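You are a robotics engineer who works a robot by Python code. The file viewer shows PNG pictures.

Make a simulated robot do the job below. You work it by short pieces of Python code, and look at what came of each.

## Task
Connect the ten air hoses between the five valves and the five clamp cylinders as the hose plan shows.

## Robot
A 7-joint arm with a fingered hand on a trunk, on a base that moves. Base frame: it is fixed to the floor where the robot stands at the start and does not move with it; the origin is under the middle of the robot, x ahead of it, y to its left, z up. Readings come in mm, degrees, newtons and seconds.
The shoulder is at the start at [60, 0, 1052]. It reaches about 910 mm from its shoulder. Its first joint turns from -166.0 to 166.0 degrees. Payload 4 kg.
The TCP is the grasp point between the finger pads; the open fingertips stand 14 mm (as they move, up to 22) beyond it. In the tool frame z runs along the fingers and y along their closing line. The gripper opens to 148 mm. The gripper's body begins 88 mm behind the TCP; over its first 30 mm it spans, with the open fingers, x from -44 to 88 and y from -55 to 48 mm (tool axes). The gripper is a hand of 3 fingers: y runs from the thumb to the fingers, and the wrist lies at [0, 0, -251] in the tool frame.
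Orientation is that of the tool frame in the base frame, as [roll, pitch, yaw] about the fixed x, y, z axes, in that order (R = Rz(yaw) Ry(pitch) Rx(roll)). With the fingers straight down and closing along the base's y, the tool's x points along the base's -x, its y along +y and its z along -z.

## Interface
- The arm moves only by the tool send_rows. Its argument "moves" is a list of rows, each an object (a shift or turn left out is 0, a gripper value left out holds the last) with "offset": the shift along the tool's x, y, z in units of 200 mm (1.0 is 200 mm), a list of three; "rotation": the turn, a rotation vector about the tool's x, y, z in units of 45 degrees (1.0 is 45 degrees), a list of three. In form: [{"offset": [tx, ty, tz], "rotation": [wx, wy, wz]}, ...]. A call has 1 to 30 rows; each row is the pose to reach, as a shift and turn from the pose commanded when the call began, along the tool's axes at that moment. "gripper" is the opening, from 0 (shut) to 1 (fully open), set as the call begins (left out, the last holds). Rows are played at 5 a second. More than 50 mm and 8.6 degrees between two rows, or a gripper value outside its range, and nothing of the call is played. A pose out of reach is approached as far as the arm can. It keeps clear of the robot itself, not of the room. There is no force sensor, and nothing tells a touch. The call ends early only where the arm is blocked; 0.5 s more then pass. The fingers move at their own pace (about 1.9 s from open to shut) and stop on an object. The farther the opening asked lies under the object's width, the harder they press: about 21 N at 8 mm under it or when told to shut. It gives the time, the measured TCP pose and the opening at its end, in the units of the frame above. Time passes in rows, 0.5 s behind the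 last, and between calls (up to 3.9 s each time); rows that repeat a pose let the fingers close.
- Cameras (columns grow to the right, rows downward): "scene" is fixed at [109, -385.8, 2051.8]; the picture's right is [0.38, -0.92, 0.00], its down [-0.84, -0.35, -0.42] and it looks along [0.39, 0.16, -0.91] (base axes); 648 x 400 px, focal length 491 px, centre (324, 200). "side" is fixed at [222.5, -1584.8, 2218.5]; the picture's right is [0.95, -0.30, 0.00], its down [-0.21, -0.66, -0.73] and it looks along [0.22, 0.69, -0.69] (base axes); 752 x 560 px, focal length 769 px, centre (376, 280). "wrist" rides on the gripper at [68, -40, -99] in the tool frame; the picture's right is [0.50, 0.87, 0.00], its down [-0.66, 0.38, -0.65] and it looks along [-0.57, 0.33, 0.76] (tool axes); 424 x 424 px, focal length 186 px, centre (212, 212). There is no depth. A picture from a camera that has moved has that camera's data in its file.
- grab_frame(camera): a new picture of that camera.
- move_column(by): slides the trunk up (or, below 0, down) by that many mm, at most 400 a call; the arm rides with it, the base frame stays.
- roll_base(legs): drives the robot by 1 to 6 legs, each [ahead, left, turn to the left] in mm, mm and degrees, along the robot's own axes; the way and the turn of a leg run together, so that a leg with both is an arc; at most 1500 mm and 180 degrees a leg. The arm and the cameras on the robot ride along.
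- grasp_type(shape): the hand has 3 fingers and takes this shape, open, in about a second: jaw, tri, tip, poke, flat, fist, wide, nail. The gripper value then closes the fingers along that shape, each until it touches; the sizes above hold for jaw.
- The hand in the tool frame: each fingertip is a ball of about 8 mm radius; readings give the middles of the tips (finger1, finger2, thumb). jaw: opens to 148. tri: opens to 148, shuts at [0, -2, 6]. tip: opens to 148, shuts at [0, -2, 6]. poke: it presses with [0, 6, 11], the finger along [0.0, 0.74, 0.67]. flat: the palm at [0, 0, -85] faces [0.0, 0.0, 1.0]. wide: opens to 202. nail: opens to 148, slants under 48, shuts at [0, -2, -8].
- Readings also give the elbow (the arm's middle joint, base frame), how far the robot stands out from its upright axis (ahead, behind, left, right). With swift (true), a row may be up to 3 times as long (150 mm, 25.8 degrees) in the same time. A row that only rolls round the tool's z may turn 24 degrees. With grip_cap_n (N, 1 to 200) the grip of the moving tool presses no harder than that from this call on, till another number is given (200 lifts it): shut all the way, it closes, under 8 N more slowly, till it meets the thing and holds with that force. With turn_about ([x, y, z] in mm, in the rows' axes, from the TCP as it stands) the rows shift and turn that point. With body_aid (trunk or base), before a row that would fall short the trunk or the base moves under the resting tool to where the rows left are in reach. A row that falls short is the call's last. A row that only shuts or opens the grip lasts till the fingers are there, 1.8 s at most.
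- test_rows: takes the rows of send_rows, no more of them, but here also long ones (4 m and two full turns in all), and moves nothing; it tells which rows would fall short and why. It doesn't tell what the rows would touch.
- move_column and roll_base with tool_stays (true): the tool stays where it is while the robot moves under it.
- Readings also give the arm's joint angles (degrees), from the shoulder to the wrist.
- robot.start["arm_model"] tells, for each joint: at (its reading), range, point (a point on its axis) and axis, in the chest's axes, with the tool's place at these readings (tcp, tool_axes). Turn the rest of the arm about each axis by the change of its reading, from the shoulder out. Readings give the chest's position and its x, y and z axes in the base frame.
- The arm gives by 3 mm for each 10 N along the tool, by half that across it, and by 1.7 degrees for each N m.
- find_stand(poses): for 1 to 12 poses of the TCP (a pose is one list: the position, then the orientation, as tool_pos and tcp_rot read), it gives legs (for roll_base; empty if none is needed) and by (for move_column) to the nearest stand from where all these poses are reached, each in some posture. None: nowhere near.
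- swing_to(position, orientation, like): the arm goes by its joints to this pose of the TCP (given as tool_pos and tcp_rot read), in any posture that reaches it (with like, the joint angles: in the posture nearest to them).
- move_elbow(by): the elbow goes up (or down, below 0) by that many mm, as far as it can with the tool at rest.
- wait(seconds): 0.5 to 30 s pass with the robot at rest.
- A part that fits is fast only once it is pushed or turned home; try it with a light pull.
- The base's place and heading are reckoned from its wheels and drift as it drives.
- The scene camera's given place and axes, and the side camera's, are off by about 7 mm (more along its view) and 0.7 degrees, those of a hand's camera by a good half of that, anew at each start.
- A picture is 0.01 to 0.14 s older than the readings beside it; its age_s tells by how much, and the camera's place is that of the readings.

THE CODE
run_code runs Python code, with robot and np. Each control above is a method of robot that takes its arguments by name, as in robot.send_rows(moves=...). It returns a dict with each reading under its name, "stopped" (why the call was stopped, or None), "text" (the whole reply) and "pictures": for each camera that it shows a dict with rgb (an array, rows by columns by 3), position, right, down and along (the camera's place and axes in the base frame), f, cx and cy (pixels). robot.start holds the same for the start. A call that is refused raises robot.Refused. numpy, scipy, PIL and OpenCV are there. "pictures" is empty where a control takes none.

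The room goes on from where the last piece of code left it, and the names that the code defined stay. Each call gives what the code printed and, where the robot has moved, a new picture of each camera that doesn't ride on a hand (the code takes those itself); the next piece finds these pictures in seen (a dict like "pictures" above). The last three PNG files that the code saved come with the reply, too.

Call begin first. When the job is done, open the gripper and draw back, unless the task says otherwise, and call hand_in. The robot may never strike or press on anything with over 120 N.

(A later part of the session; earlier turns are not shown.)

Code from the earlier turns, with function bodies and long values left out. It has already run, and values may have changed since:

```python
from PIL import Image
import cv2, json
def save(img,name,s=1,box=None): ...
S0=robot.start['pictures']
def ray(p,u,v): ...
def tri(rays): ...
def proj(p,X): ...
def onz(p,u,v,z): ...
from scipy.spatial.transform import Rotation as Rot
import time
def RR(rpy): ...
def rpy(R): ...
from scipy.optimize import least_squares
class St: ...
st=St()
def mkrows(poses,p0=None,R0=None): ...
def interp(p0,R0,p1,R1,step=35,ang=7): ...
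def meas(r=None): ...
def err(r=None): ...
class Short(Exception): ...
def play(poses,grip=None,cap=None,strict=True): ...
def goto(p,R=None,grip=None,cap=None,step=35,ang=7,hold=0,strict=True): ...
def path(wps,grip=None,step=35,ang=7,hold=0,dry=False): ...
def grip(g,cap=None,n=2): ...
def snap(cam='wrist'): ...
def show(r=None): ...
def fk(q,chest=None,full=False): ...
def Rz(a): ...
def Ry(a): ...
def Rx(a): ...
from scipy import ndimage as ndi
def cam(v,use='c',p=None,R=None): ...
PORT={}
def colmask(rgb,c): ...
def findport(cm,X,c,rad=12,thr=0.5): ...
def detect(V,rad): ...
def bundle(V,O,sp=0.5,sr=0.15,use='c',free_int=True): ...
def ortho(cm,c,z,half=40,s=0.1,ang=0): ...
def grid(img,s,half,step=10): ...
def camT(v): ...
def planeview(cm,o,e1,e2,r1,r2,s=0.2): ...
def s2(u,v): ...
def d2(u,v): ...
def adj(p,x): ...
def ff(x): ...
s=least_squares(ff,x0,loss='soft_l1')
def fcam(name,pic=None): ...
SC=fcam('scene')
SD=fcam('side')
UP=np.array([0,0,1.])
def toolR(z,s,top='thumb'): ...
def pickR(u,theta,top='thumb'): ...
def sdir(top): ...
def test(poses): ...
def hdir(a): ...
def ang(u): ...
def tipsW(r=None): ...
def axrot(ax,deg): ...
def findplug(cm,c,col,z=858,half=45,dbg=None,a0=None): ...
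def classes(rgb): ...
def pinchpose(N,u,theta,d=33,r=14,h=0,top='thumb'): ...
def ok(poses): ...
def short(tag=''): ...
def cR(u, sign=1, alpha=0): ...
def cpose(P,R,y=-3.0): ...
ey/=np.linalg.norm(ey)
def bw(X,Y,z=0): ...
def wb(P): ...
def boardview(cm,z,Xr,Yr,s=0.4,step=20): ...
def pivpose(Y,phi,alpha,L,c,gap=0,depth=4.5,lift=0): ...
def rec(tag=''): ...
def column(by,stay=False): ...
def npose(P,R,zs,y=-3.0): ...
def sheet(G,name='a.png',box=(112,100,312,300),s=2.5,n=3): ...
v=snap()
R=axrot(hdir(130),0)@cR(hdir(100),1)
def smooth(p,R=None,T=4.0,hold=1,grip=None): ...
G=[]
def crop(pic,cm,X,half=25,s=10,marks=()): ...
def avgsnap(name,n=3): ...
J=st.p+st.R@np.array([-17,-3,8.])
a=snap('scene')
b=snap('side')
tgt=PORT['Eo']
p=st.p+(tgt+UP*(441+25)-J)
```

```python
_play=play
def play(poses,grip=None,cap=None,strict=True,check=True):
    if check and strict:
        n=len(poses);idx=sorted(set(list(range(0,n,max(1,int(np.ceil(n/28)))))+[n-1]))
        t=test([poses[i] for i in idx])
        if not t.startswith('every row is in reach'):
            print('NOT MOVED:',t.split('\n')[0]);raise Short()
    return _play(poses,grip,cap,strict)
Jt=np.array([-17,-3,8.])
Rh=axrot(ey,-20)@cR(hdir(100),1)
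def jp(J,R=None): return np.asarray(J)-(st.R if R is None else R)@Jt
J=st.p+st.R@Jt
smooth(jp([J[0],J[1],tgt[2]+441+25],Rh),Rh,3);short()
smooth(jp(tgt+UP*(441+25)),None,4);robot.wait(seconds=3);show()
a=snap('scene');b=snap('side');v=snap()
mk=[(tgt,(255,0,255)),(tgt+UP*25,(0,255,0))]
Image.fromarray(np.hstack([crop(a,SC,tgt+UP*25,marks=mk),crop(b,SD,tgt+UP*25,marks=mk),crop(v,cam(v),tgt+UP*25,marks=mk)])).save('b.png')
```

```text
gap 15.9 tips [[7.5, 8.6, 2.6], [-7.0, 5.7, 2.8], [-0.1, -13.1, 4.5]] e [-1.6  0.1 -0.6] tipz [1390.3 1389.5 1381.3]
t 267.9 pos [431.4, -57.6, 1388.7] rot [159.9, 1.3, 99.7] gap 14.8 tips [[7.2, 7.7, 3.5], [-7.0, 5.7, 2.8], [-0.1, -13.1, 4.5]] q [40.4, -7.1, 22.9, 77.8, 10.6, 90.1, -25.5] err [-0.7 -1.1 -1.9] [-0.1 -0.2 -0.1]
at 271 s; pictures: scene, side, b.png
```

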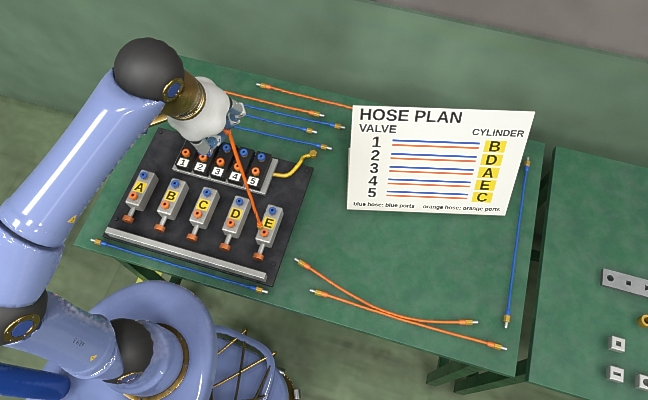

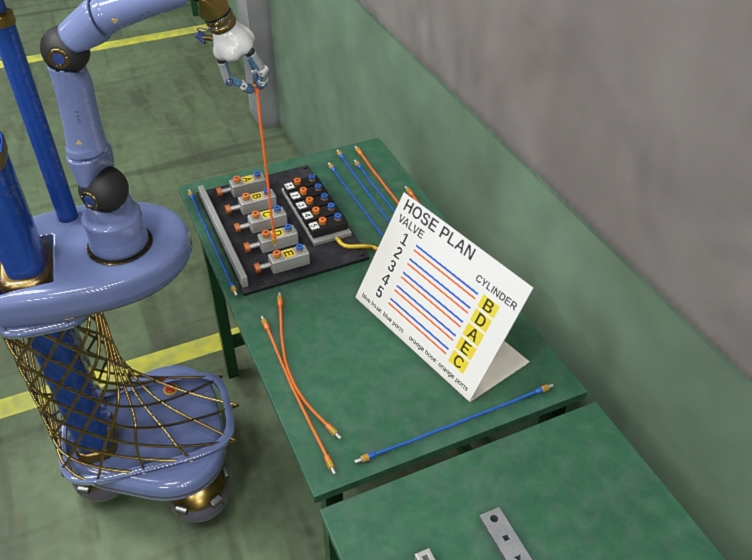

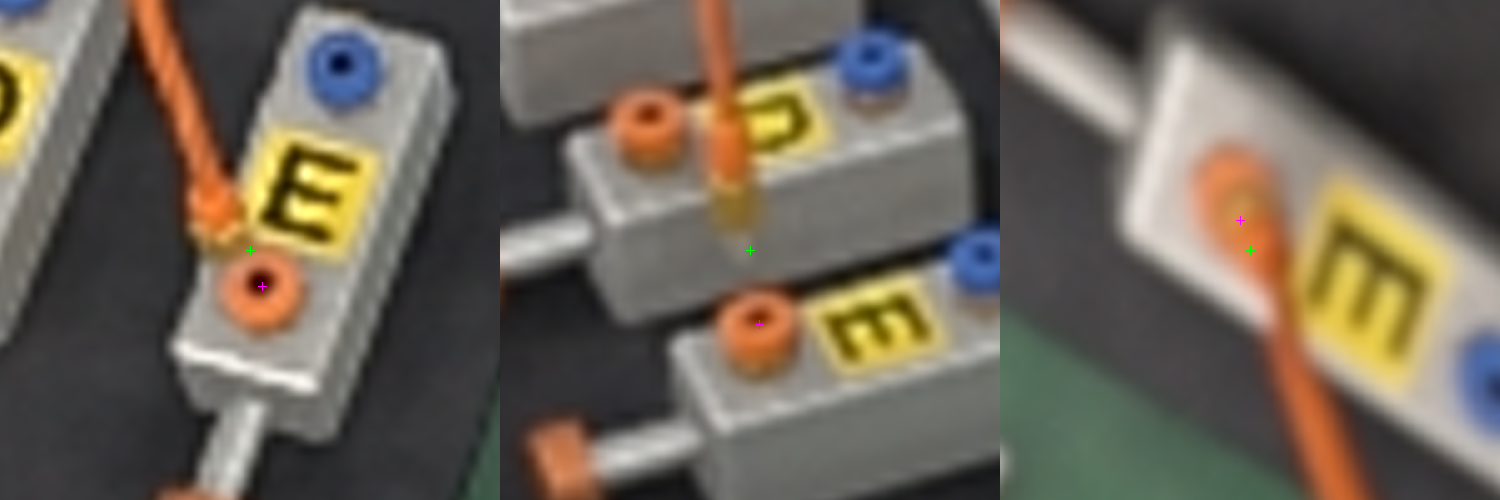

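```python
def darkcen(img,uv,c,rad=2.2):
    ch=img[...,0 if c=='o' else 2].astype(float)
    u,v=uv
    for it in range(6):
        g=np.arange(-3,3.01,.25);a,b=np.meshgrid(g,g)
        pt=ndi.map_coordinates(ch,[v+b,u+a],order=3);m=np.hypot(a,b)<rad
        w=np.clip(np.percentile(pt[m],45)-pt,0,None)*m
        u+=(w*a).sum()/w.sum();v+=(w*b).sum()/w.sum()
    return np.array([u,v])
HP={n:{k:darkcen(S0[n]['rgb'],proj(fcam(n),X)+([0,-.3]),k[1]) for k,X in PORT.items()} for n in('scene','side')}
for n in HP:
    d=np.array([HP[n][k]-proj(fcam(n),PORT[k]) for k in PORT]);print(n,d.mean(0).round(2).tolist(),d.std(0).round(2).tolist())
def ff2(x):
    r=list(ff(x));a=adj(S0['scene'],x[:6]);b=adj(S0['side'],x[6:12])
    for k,X in PORT.items(): r+=list((proj(a,X)-HP['scene'][k])/0.08)+list((proj(b,X)-HP['side'][k])/0.08)
    return np.array(r)
s=least_squares(ff2,s.x,loss='soft_l1');FIX={'scene':s.x[:6],'side':s.x[6:12]};SC=fcam('scene');SD=fcam('side');print(s.x[:12].round(2).tolist())
for n in HP:
    d=np.array([HP[n][k]-proj(fcam(n),PORT[k]) for k in PORT]);print(n,d.mean(0).round(2).tolist(),d.std(0).round(2).tolist())
# soft renderer of a plug: tip N, axis u (towards the nose)
PARTS=[('s',0.8,15,3.4),('g',15,31,7.0),('c',31,42,6.0),('c',42,46.5,5.0),('c',46.5,60,3.3)]
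def rays(cm,U,Vv):
    d=cm['along']+cm['right']*((U-cm['cx'])/cm['f'])[...,None]+cm['down']*((Vv-cm['cy'])/cm['f'])[...,None]
    return d/np.linalg.norm(d,axis=-1,keepdims=True)
def render(cm,D,N,u,soft,parts=PARTS):
    o=cm['position']-N;a=-u
    oa=o@a;da=D@a;op=o-oa*a;dp=D-da[...,None]*a
    A2=(dp*dp).sum(-1);tc=-(dp@op)/A2
    out={k:np.zeros(D.shape[:-1]) for k in 'sgc'};vis=np.ones(D.shape[:-1])
    order=parts if oa<25 else parts[::-1]
    for k,s0,s1,r in order:
        t0=(s0-oa)/da;t1=(s1-oa)/da
        t=np.clip(tc,np.minimum(t0,t1),np.maximum(t0,t1))
        rho=np.linalg.norm(op+dp*t[...,None],axis=-1)
        w=np.where(t==tc,1,np.maximum(abs(da),0.15))
        cov=1/(1+np.exp(np.clip((rho-r)*w/soft,-30,30)))
        out[k]+=vis*cov;vis=vis*(1-cov)
    return out
def fitfixed(pics,bgs,N0,u0=-UP,free='xy',dbg=None,parts=PARTS,half=13,sig=0.75):
    data=[]
    for n,pic in pics.items():
        cm=fcam(n);c=proj(cm,N0-u0*24).round().astype(int);ss=3
        g=(np.arange((2*half+1)*ss)-(ss-1)/2)/ss-half;U,Vv=np.meshgrid(c[0]+g,c[1]+g)
        sl=(slice(c[1]-half,c[1]+half+1),slice(c[0]-half,c[0]+half+1))
        I=pic['rgb'][sl].astype(float);B=bgs[n]['rgb'][sl].astype(float)
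        big=(slice(c[1]-40,c[1]+40),slice(c[0]-40,c[0]+40))
        B=B*np.median((pic['rgb'][big]+5.)/(bgs[n]['rgb'][big]+5.),axis=(0,1))
        gg=np.arange(-half,half+1);UU,VV=np.meshgrid(c[0]+gg,c[1]+gg)
        m=sum(render(cm,rays(cm,UU,VV),N0,u0,0.3,[('c',-6,48,13)]).values())
        data.append((cm,rays(cm,U,Vv),I,B,m,ss))
    def pose(x):
        N=N0+np.array([x[0],x[1],x[2]]);w1=np.cross(u0,[1,0.1,0]);w1/=np.linalg.norm(w1);w2=np.cross(u0,w1)
        u=u0+w1*np.radians(x[3])+w2*np.radians(x[4]);u/=np.linalg.norm(u)
        return N-u0*24+u*24,u
    def f(x,ret=False):
        N,u=pose(x);r=[];ims=[]
        for cm,D,I,B,m,ss in data:
            o=render(cm,D,N,u,0.35,parts);n=I.shape[0]
            C=np.stack([ndi.gaussian_filter(o[k],sig*ss*0.6).reshape(n,ss,n,ss).mean((1,3)) for k in 'sgc'],-1)
            T=I-B*(1-C.sum(-1,keepdims=True));A_=C.reshape(-1,3)*m.reshape(-1,1)
            col=np.linalg.solve(A_.T@A_+0.05*np.eye(3),A_.T@(T*m[...,None]).reshape(-1,3)+0.05*150)
            E=(T-C@col)*m[...,None];r.append(E.ravel()/15);ims.append(np.hstack([I,B*(1-C.sum(-1,keepdims=True))+C@col,128+E]))
        if ret: return ims
        return np.concatenate(r+[[x[2]/(0.3 if free=='xy' else 5),x[3]/1.0,x[4]/1.0]])
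    starts=[(a,b) for a in(-6,-3,0,3,6) for b in(-6,-3,0,3,6)]
    a,b=min(starts,key=lambda q:(f([*q,0,0,0])**2).sum())
    r=least_squares(f,[a+.01,b+.01,0.01,0.01,0.01],loss='soft_l1',diff_step=None,jac=lambda x:np.stack([(f(x+e*.2)-f(x-e*.2))/.4 for e in np.eye(5)],1),max_nfev=20)
    if dbg: save(np.clip(np.vstack(f(r.x,True)),0,255).astype(np.uint8),dbg,10)
    return (*pose(r.x),r.cost)
BG={'scene':S0['scene'],'side':S0['side']}
t0=time.time()
N,u,cst=fitfixed({'scene':a,'side':b},BG,tgt+UP*25,free='xyz',dbg='a.png');print(N-tgt,(u*57).round(1),cst,time.time()-t0)
```

```text
scene [-0.28, -0.53] [0.06, 0.08]
side [0.07, -4.5] [0.59, 1.5]
[-10.76, -0.07, 10.33, 0.11, 0.43, 0.68, 34.32, 33.87, 29.06, -0.84, 0.99, 0.0]
scene [-0.0, -0.0] [0.04, 0.04]
side [0.03, 0.02] [0.6, 0.98]
[-3.4  3.8 15.3] [ -2.5  -1.  -56.9] 318.93102515637725 3.4876208305358887
at 271 s; pictures: a.png
```

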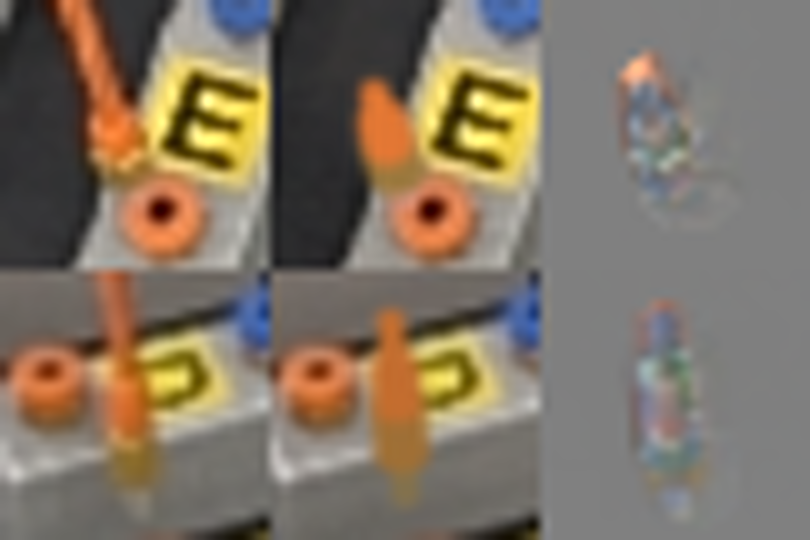

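```python
FIX['side']=np.array([6.28,4.1,6.2,0.36,-0.14,-0.09])
def darkmin(img,uv,c,rad=1.3):
    ch=ndi.gaussian_filter(img.astype(float)@np.array([.5,.5,0] if c=='o' else [0,.5,.5]),0.4)
    g=np.arange(-rad,rad+.01,.05);a_,b_=np.meshgrid(g,g)
    pt=ndi.map_coordinates(ch,[uv[1]+b_,uv[0]+a_],order=3)+1000*(np.hypot(a_,b_)>rad)
    i=np.argmin(pt);return np.array([uv[0]+a_.flat[i],uv[1]+b_.flat[i]])
HP['side']={k:darkmin(S0['side']['rgb'],proj(fcam('side'),X)+[0,-.5],k[1]) for k,X in PORT.items()}
x=s.x.copy();x[6:12]=FIX['side']
s=least_squares(ff2,x,loss='soft_l1');FIX={'scene':s.x[:6],'side':s.x[6:12]};SC=fcam('scene');SD=fcam('side');print(s.x[:12].round(2).tolist())
for n in HP:
    d=np.array([HP[n][k]-proj(fcam(n),PORT[k]) for k in PORT]);print(n,d.mean(0).round(2).tolist(),d.std(0).round(2).tolist())
for sg_ in (0.5,0.75,1.0):
    N,u,cst=fitfixed({'scene':a,'side':b},BG,tgt+UP*25,free='xyz',dbg='a.png',sig=sg_);print(N-tgt,(u*57).round(1),cst)
```

```text
[-14.13, -0.17, 9.16, 0.12, 0.26, 0.68, 2.07, 8.51, -0.93, 0.37, -0.33, -0.11]
scene [-0.0, -0.01] [0.03, 0.04]
side [-0.01, -0.0] [0.07, 0.04]
[-3.4  3.5 16.6] [ -1.9  -1.1 -57. ] 282.51945402571846
[-3.4  3.6 16.6] [ -1.9  -0.9 -57. ] 278.1735375555618
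[-3.5  3.6 16.6] [ -2.   -0.9 -57. ] 278.9200962510853
at 271 s; pictures: a.png
```

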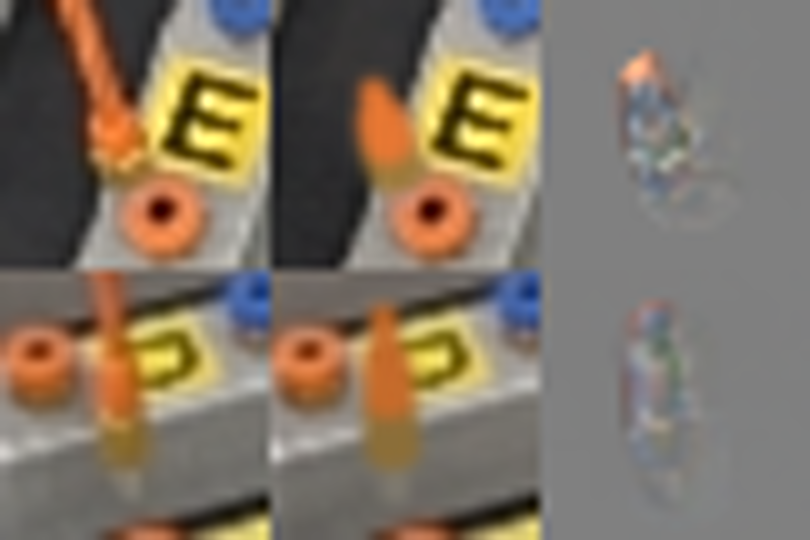

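```python
def look(tgt,h,free='xyz',n=2,dbg='a.png'):
    global a,b
    a=avgsnap('scene',n);b=avgsnap('side',n)
    N,u,cst=fitfixed({'scene':a,'side':b},BG,tgt+UP*h,free=free,dbg=dbg);print('tip',N-tgt,'tilt',(u*57).round(1)[:2],round(cst))
    return N-tgt
smooth(st.p+[3.4,-3.6,-6],None,2);robot.wait(seconds=2)
d=look(tgt,11)
smooth(st.p+[-d[0],-d[1],-(d[2]-5)],None,2);robot.wait(seconds=2)
d=look(tgt,5)
mk=[(tgt,(255,0,255))]
Image.fromarray(np.hstack([crop(a,SC,tgt+UP*15,half=15,s=14,marks=mk),crop(b,SD,tgt+UP*15,half=15,s=14,marks=mk)])).save('b.png')
```

```text
tip [-0.   1.4 11.1] tilt [-0.9  0.4] 253
tip [-20.1   5.5  -0.1] tilt [ 0.2 -0.1] 67
at 280 s; pictures: scene, side, a.png, b.png
```

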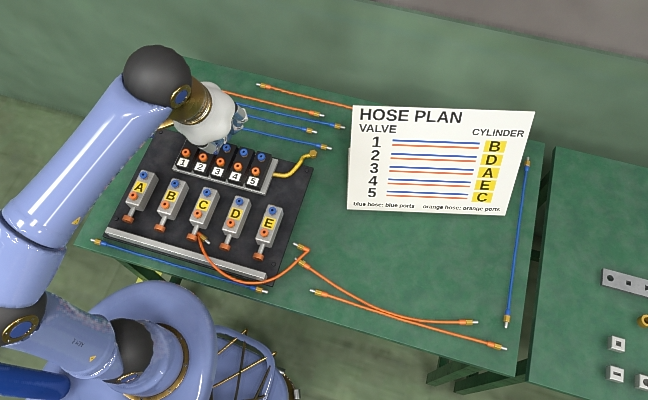

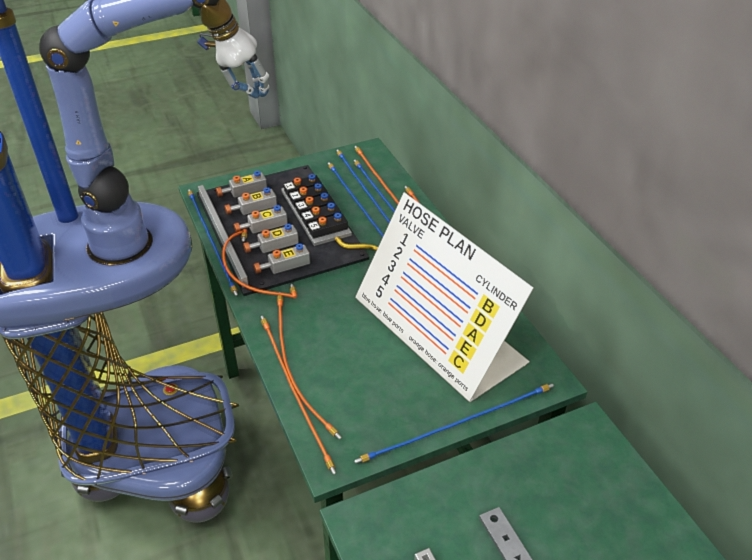

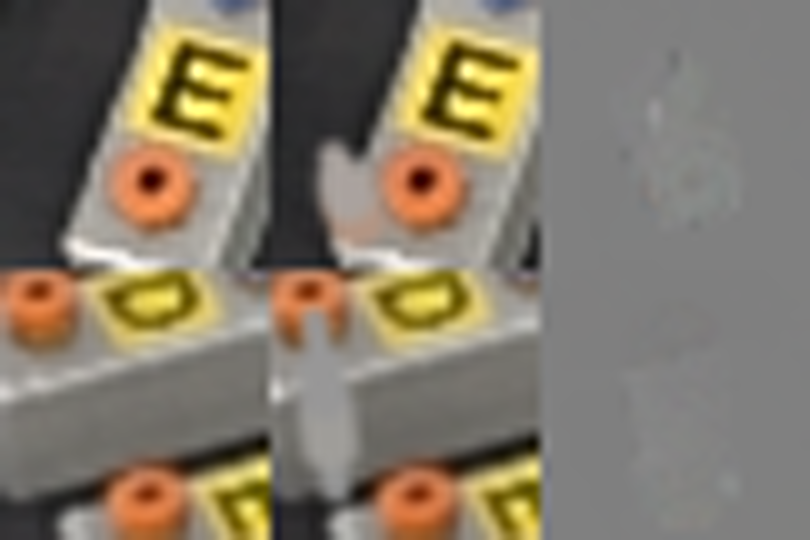

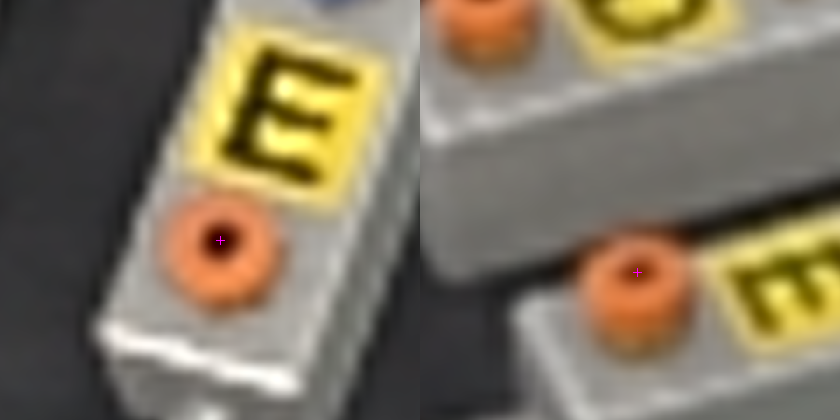

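```python
short()
goto([430,-60,1100],cR(hdir(100),1),grip=1.0)
goto([400,-120,980],cR(hdir(180),1),hold=2);v1=snap()
goto([390,20,980],cR(hdir(180),1),hold=2);v2=snap()
save(np.hstack([v1['rgb'],v2['rgb']]),'a.png',2)
```

```text
gap 0.0 tips [[6.5, 4.4, 7.0], [-7.9, 4.2, 7.1], [-0.4, -7.4, 7.1]] e [-1.7 -0.8 -2.7] tipz [1370.6 1370.8 1366.6]
at 287 s; pictures: scene, side, a.png
```

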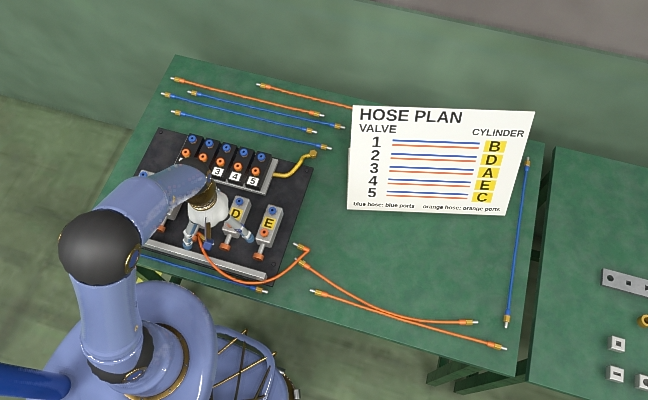

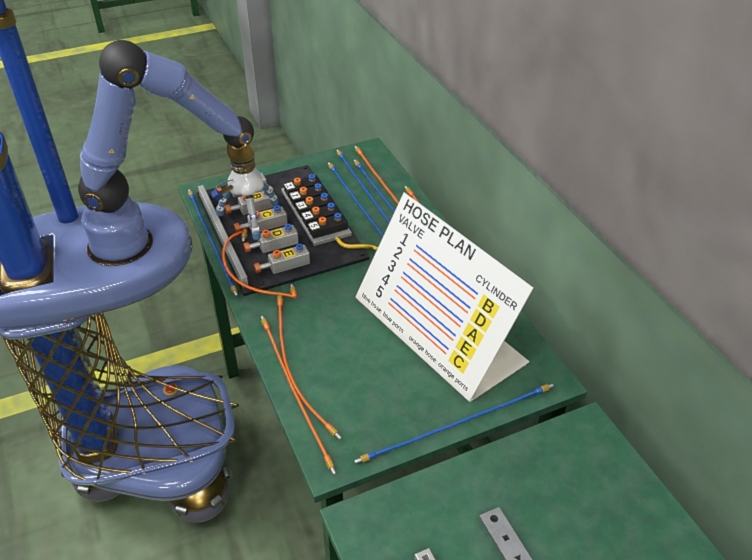

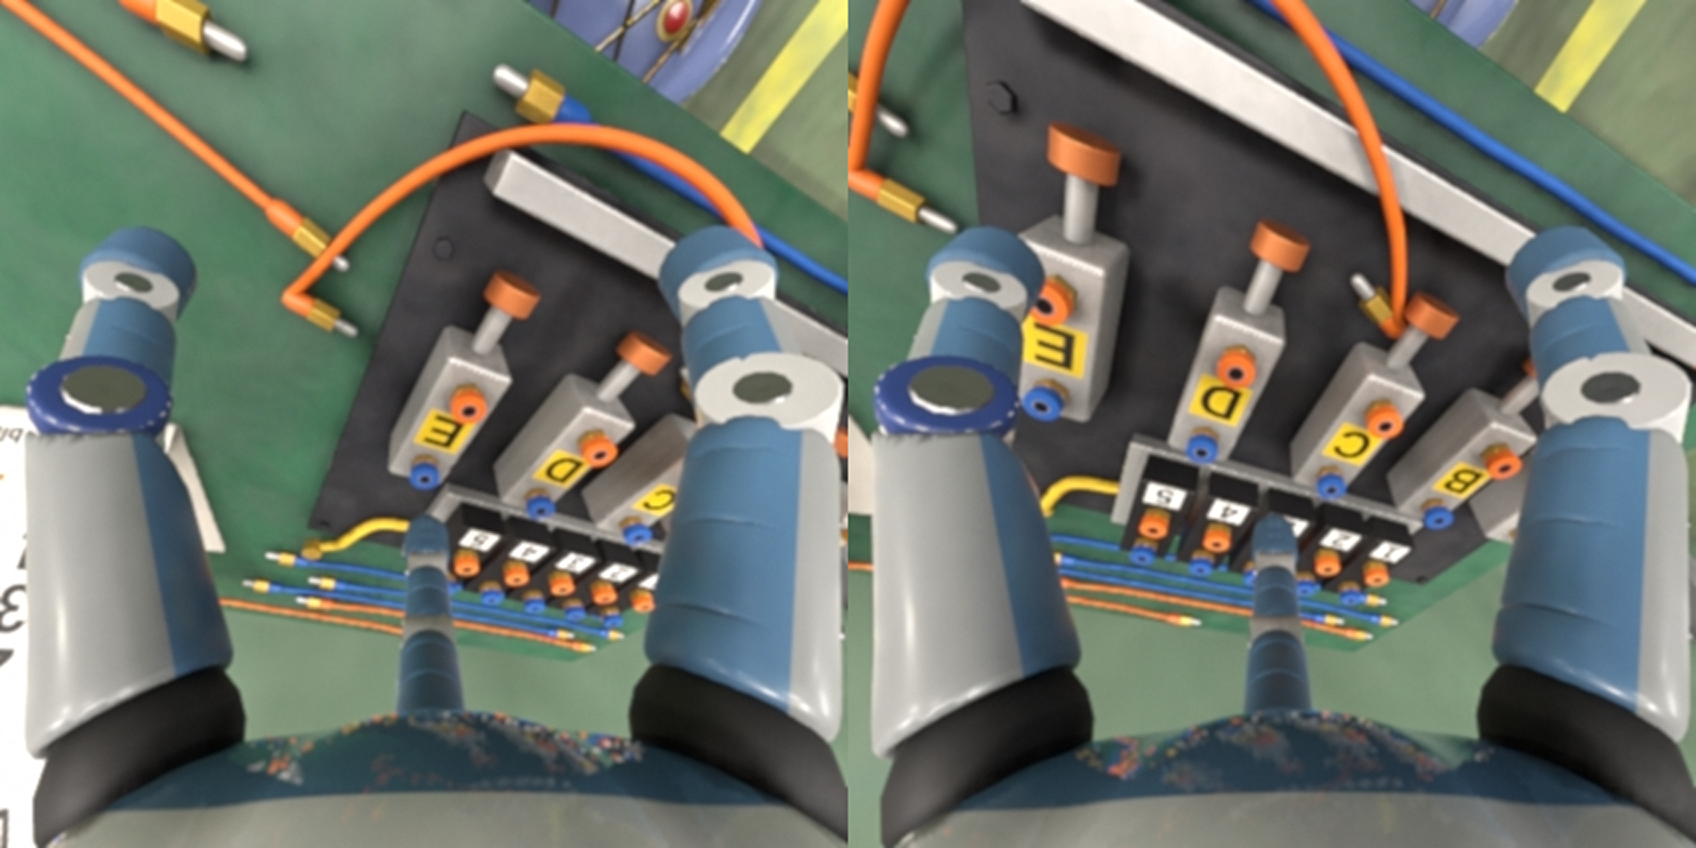

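```python
goto([380,-150,1000],cR(hdir(130),1))
goto([365,-275,900],cR(hdir(96),1),grip=0.5,hold=2);v=snap()
N,u,cst=findplug(cam(v),[360,-255],'o',dbg='b.png');print(N,ang(u),cst)
R=cR(u,1);tcp=cpose(N-u*68+UP*1,R,y=-2)
G=[]
goto(tcp+UP*15,R,grip=26/148,hold=1)
goto(tcp-UP*1,R,step=8,hold=2);rec('down')
grip(0,cap=5,n=8);rec('shut')
goto(tcp+UP*20,R,step=6,hold=1);rec('up')
goto(tcp+UP*55,R,step=10,hold=1);rec('up')
for i in range(2):
    if st.last['finger_gap']>0.5 or i==0:
        st.last=robot.wait(seconds=10);rec('wait')
sheet(G)
```

```text
[ 357.7 -229.5  858. ] 95.97089306376938 125.02761131984454
down gap 27.2 tips [[17.9, 10.5, 4.1], [-17.5, 10.0, 4.8], [-1.0, -20.1, 4.8]] e [ 1.  -1.7  0.5] tipz [860.5 859.7 859.6]
shut gap 2.1 tips [[12.0, 7.4, 7.1], [-10.0, 6.9, 7.1], [0.1, -10.5, 6.1]] e [ 0.8 -2.4  2.4] tipz [859.3 859.3 860.3]
up gap 1.7 tips [[12.0, 7.4, 7.1], [-10.0, 6.9, 7.1], [-0.1, -8.7, 7.5]] e [ 0.3 -1.  -2.3] tipz [875.6 875.6 875.2]
up gap 1.7 tips [[12.0, 7.4, 7.1], [-10.0, 6.9, 7.1], [-0.1, -8.7, 7.5]] e [-0.5  0.7 -2.5] tipz [910.4 910.4 910. ]
wait gap 1.6 tips [[12.0, 7.4, 7.1], [-9.6, 6.8, 7.2], [-0.1, -8.7, 7.5]] e [-0.6  0.8 -2.6] tipz [910.3 910.2 909.9]
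wait gap 1.6 tips [[12.0, 7.4, 7.1], [-9.6, 6.8, 7.2], [-0.1, -8.7, 7.5]] e [-0.6  0.8 -2.6] tipz [910.3 910.2 909.9]
at 317 s; pictures: scene, side, b.png, a.png
```

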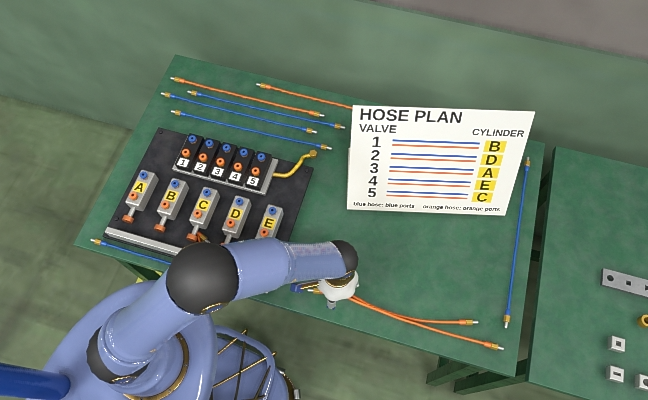

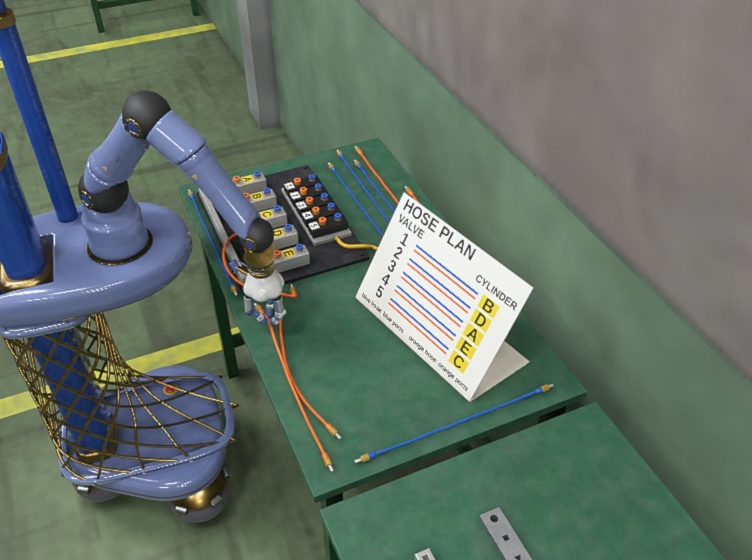

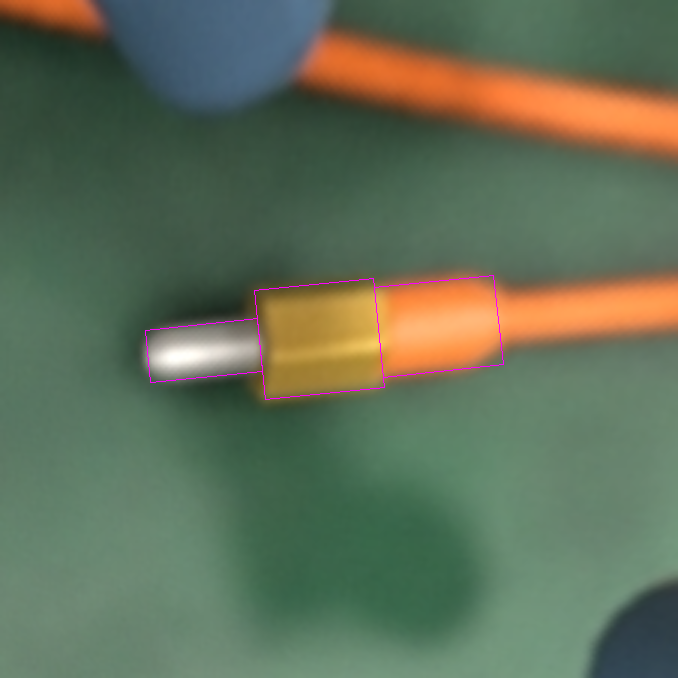

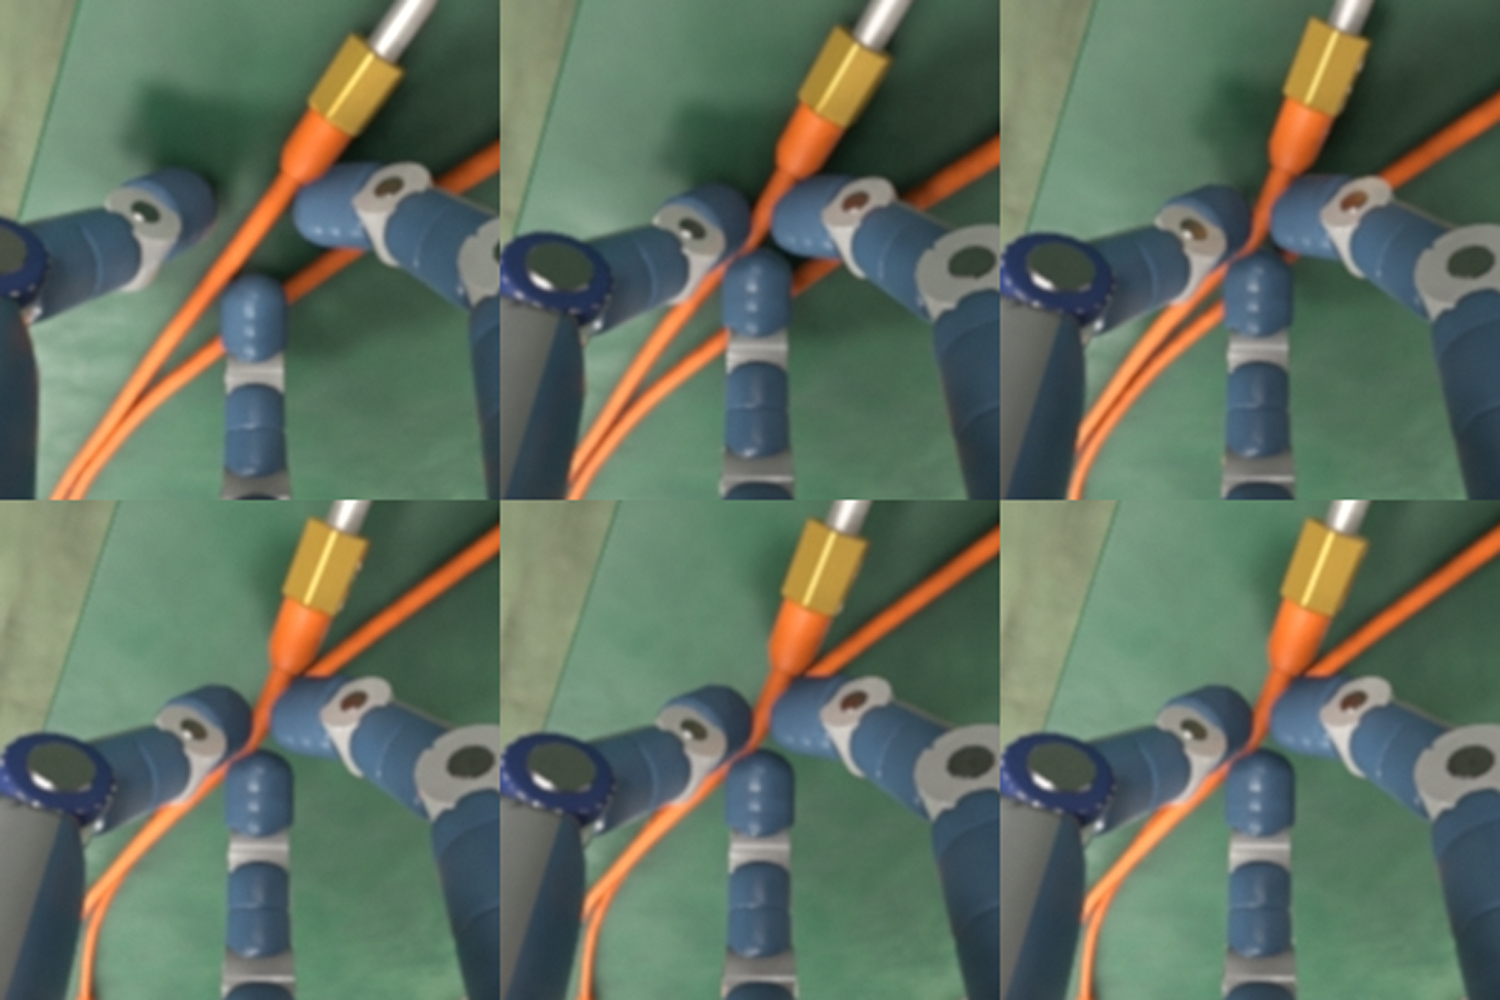

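```python
goto(tcp+UP*1,R,step=10,hold=1);grip(26/148,n=2)
goto(tcp+UP*180,R,grip=0.5)
goto([400,60,1040],cR(hdir(130),1),grip=1,hold=2);v3=snap()
goto([380,60,1020],cR(hdir(60),1),hold=2);v4=snap()
a=snap('scene');b=snap('side')
save(np.hstack([v3['rgb'],v4['rgb']]),'a.png',2)
X,_=tri([ray(cam(v2),(1380-848)/2,306/2),ray(SD,244,237)]);print(X,_)
Image.fromarray(np.hstack([crop(v2,cam(v2),X,half=25,s=8),crop(v3,cam(v3),X,half=25,s=8),crop(v4,cam(v4),X,half=25,s=8),crop(b,SD,X,half=25,s=8)])).save('b.png')
```

```text
[374.2  88.9 852.4] [1.0, 1.0]
at 327 s; pictures: scene, side, a.png, b.png
```

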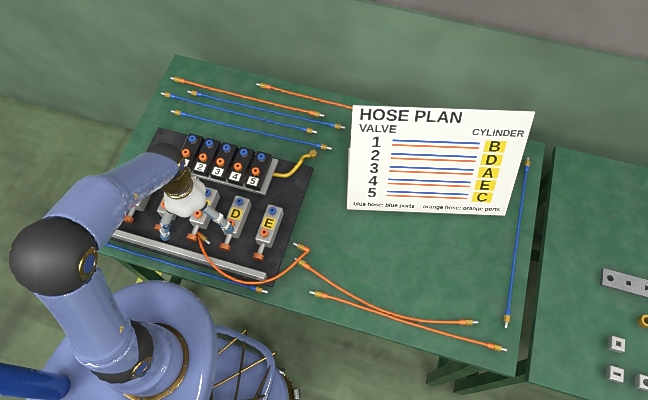

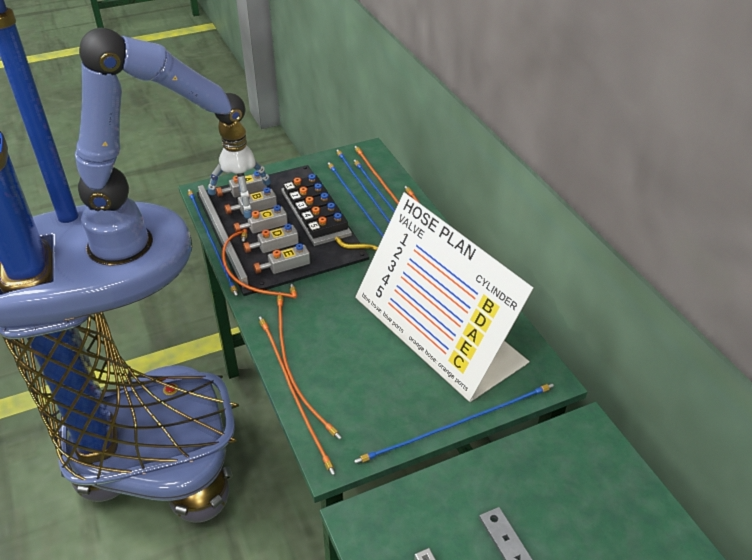

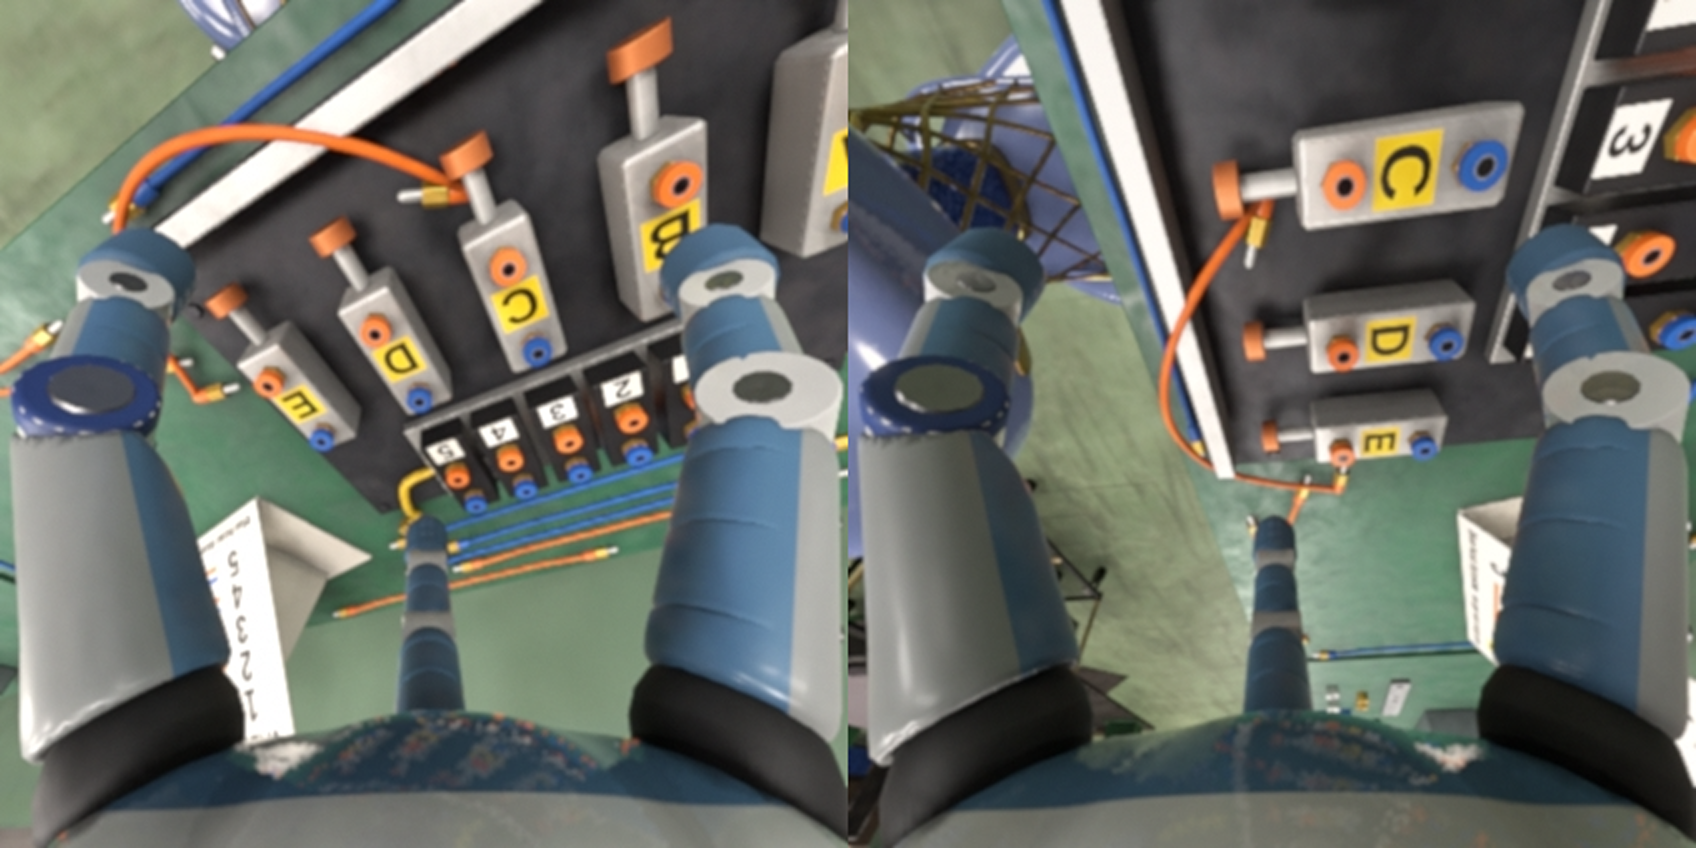

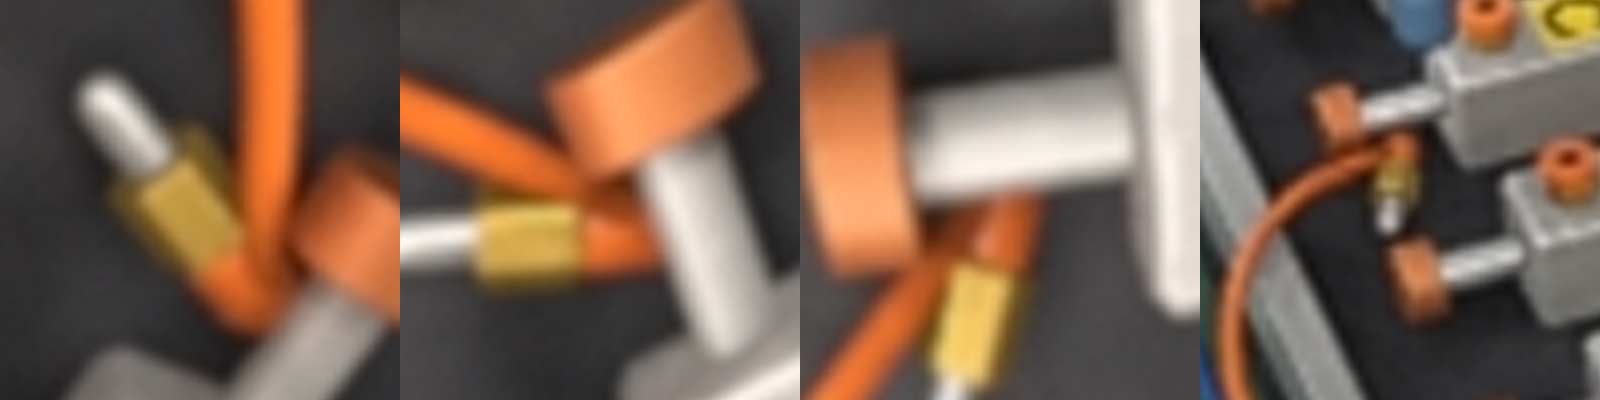

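```python
goto([440,-120,1000],cR(hdir(20),1))
goto([440,-175,930],cR(hdir(20),1),grip=0.6,hold=2);v5=snap()
save(v5['rgb'],'a.png',2)
print(findplug(cam(v5),[470,-165],'o',half=25),findplug(cam(v1),[470,-165],'o',half=25))
Image.fromarray(np.hstack([grid(ortho(cam(q),[440,-170],858,60,0.2),0.2,60) for q in (v1,v5)])).save('b.png')
```

```text
(array([ 453.9, -139.5,  858. ]), array([0., 1., 0.]), np.float64(135.27908249049278)) (array([ 453.6, -138.6,  858. ]), array([0., 1., 0.]), np.float64(229.5640646323371))
at 331 s; pictures: scene, side, a.png, b.png
```

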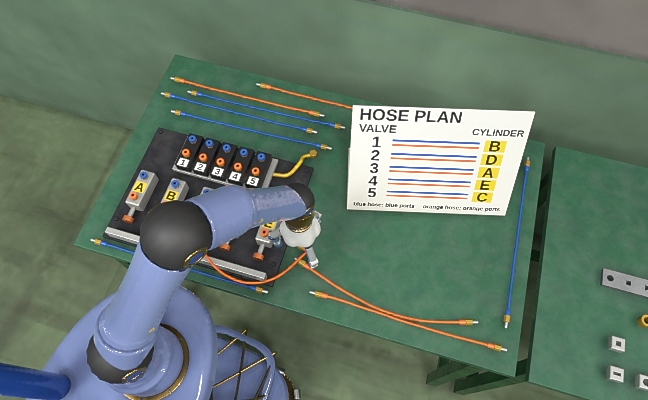

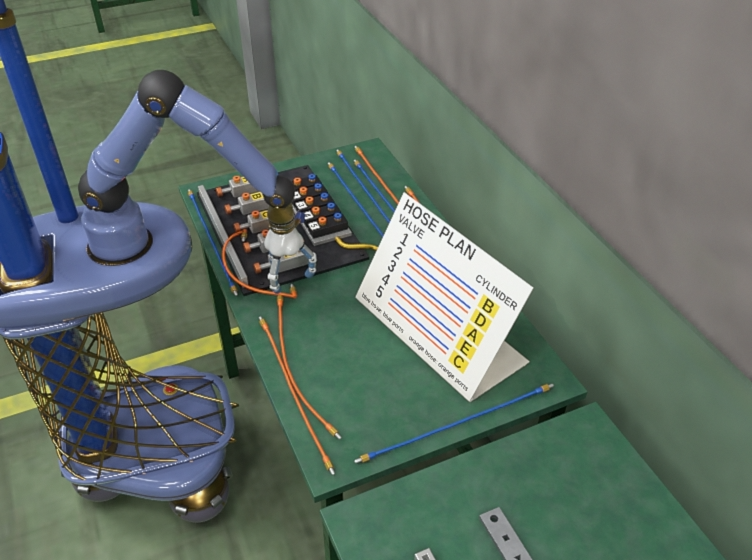

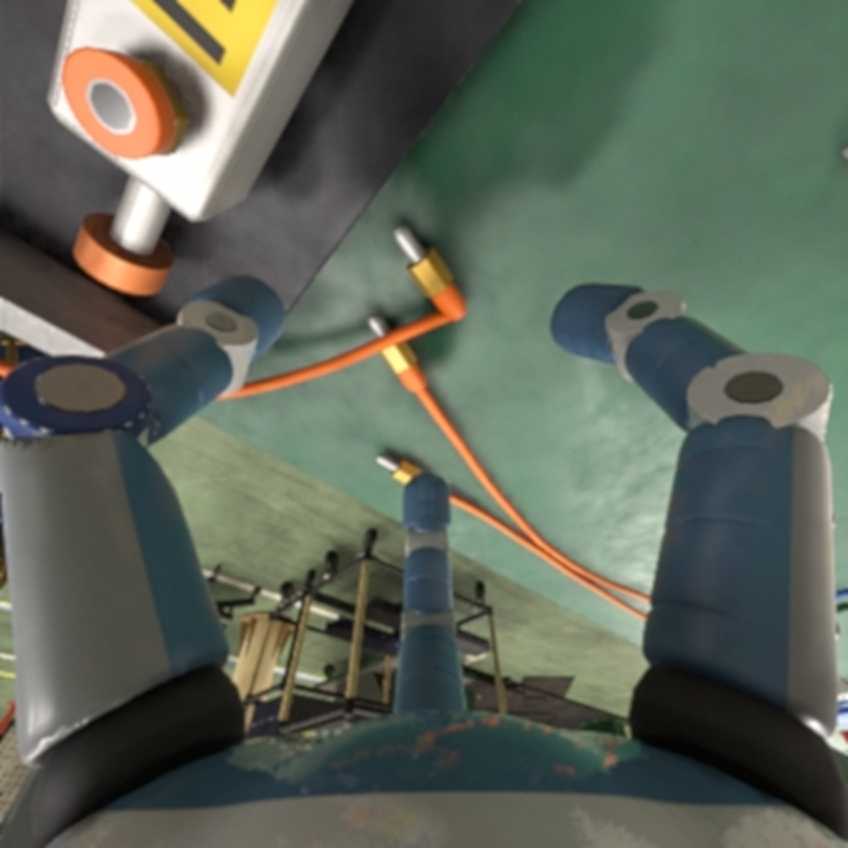

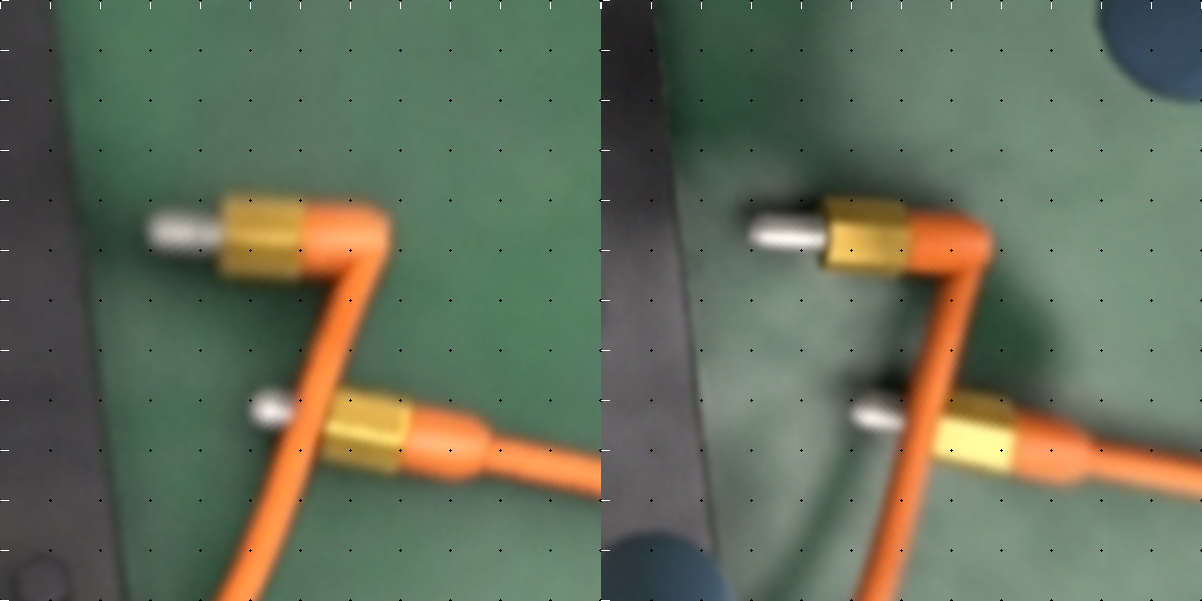

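```python
def ridge(cm,col):
    K=classes(cm['rgb'])[col];return K
def trace(cms,J,col,d0=None,n=8,step=10,zmin=854,maxturn=22,cone=60):
    Ks=[ridge(c,col) for c in cms];pts=[np.asarray(J,float)];d=d0;scs=[]
    def score(P):
        tot=0
        for c,K in zip(cms,Ks):
            dep=np.mean((P-c['position'])@c['along']);sg=max(0.6,2.2*c['f']/dep)
            key=round(sg,1)
            if key not in c.setdefault('_b'+col,{}): c['_b'+col][key]=ndi.gaussian_filter(K,key)
            uv=proj(c,P);tot=tot+ndi.map_coordinates(c['_b'+col][key],[uv[...,1],uv[...,0]],order=1)
        return tot/len(cms)
    for i in range(n):
        mx=cone if i==0 else maxturn;L=step*2 if i==0 else step
        w1=np.cross(d,[0.01,0.02,1]);w1/=np.linalg.norm(w1);w2=np.cross(d,w1)
        g=np.radians(np.arange(-mx,mx+.1,1.5));A1,A2=np.meshgrid(g,g)
        Dn=d+np.tan(A1)[...,None]*w1+np.tan(A2)[...,None]*w2;Dn/=np.linalg.norm(Dn,axis=-1,keepdims=True)
        sc=sum(score(pts[-1]+Dn*L*f) for f in(0.7,1,1.4,1.9))/4-(0.0 if i==0 else 0.25)*(A1**2+A2**2)-((pts[-1]+Dn*L)[...,2]<zmin)
        j=np.unravel_index(np.argmax(sc),sc.shape);d=Dn[j]
        if i==0: pts.append(pts[-1]+d*step)
        pts.append(pts[-1]+d*step);scs.append(round(float(sc[j]),2))
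    return np.array(pts),scs
a=snap('scene');b=snap('side')
pts,scs=trace([cam(v1),cam(v5),fcam('side',b)],[452.5,-184,858],'o',hdir(165),n=9);print(pts,scs)
```

```text
[[ 452.5 -184.   858. ]
 [ 443.  -180.9  859. ]
 [ 433.6 -177.8  860.1]
 [ 424.2 -174.6  861.5]
 [ 414.7 -171.9  862.4]
 [ 405.4 -168.6  864.4]
 [ 396.3 -165.2  866.7]
 [ 387.2 -161.4  868.5]
 [ 378.2 -157.4  869.8]
 [ 369.3 -153.   871.2]
 [ 360.7 -148.3  873.1]] [0.94, 0.94, 0.9, 0.9, 0.93, 0.93, 0.93, 0.93, 0.93]
at 331 s; pictures: none, as the robot has not moved
```

```python
def pickhose(J,d,s=23,zs=864.5,cap=5,op=26,lift=0,R=None):
    d=np.array([d[0],d[1],0.]);d/=np.linalg.norm(d);R=cR(d,1) if R is None else R
    t=cpose(np.asarray(J)-d*s,R,y=-2);t[2]=zs
    goto(t+UP*18,R,grip=op/148,hold=1)
    goto(t,R,step=8,hold=2);short('down')
    grip(0,cap=cap,n=8);short('shut')
    return t
goto([415,-225,905],cR(hdir(85),1),grip=0.45,hold=2);v=snap()
N,u,cst=findplug(cam(v),[416,-184],'o',half=25,dbg='b.png');print(N,ang(u),cst)
J=N-u*45
K=classes(ortho(cam(v),J-u*23,856.5,14,0.25))['o'];g=np.arange(K.shape[0])*.25-14
row=K[:,[36,56,76]];print([(J-u*23)[0]-(row[:,i]@g)/row[:,i].sum() for i in range(3)],J-u*23)
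G=[]
t=pickhose(J,hdir(80));rec()
goto(t+[0,-25,3],step=8);goto(t+[20,-30,60],step=12,hold=3);rec('up')
goto(t+[60,-30,70],axrot(np.cross(UP,hdir(90)),30)@cR(hdir(90),1),step=12,ang=5,hold=3);rec('tilt');b=snap('side')
sheet(G,box=(137,50,337,250),s=2.5)
Image.fromarray(crop(b,SD,st.p,half=35,s=8)).save('c.png')
```

```text
[ 418.1 -159.4  858. ] 78.48863263429362 813.301858954315
[np.float64(405.6853530558026), np.float64(404.64806004656106), np.float64(403.4383434899927)] [ 404.5 -226.   858. ]
down gap 26.2 tips [[18.2, 10.4, 5.8], [-17.8, 10.4, 6.5], [-0.6, -21.5, 5.9]] e [ 0.4 -1.1 -0.4] tipz [858.3 857.6 858.2]
shut gap 2.0 tips [[11.3, 7.8, 6.9], [-7.5, 6.6, 7.0], [0.5, -10.8, 6.5]] e [ 0.6 -2.3  0.6] tipz [858.2 858.1 858.6]
 gap 2.0 tips [[11.3, 7.8, 6.9], [-7.5, 6.6, 7.0], [0.5, -10.8, 6.5]] e [ 0.6 -2.3  0.6] tipz [858.2 858.1 858.6]
up gap 1.4 tips [[6.6, 6.2, 5.0], [-7.5, 6.6, 7.0], [0.2, -10.5, 7.2]] e [ 0.  -1.5 -0.4] tipz [919.1 917.1 916.9]
tilt gap 1.3 tips [[6.5, 5.7, 5.5], [-7.5, 6.6, 7.0], [0.2, -10.5, 7.2]] e [ 0.3 -2.4  1.2] tipz [927.7 933.5 929.3]
at 343 s; pictures: scene, side, b.png, a.png, c.png
```

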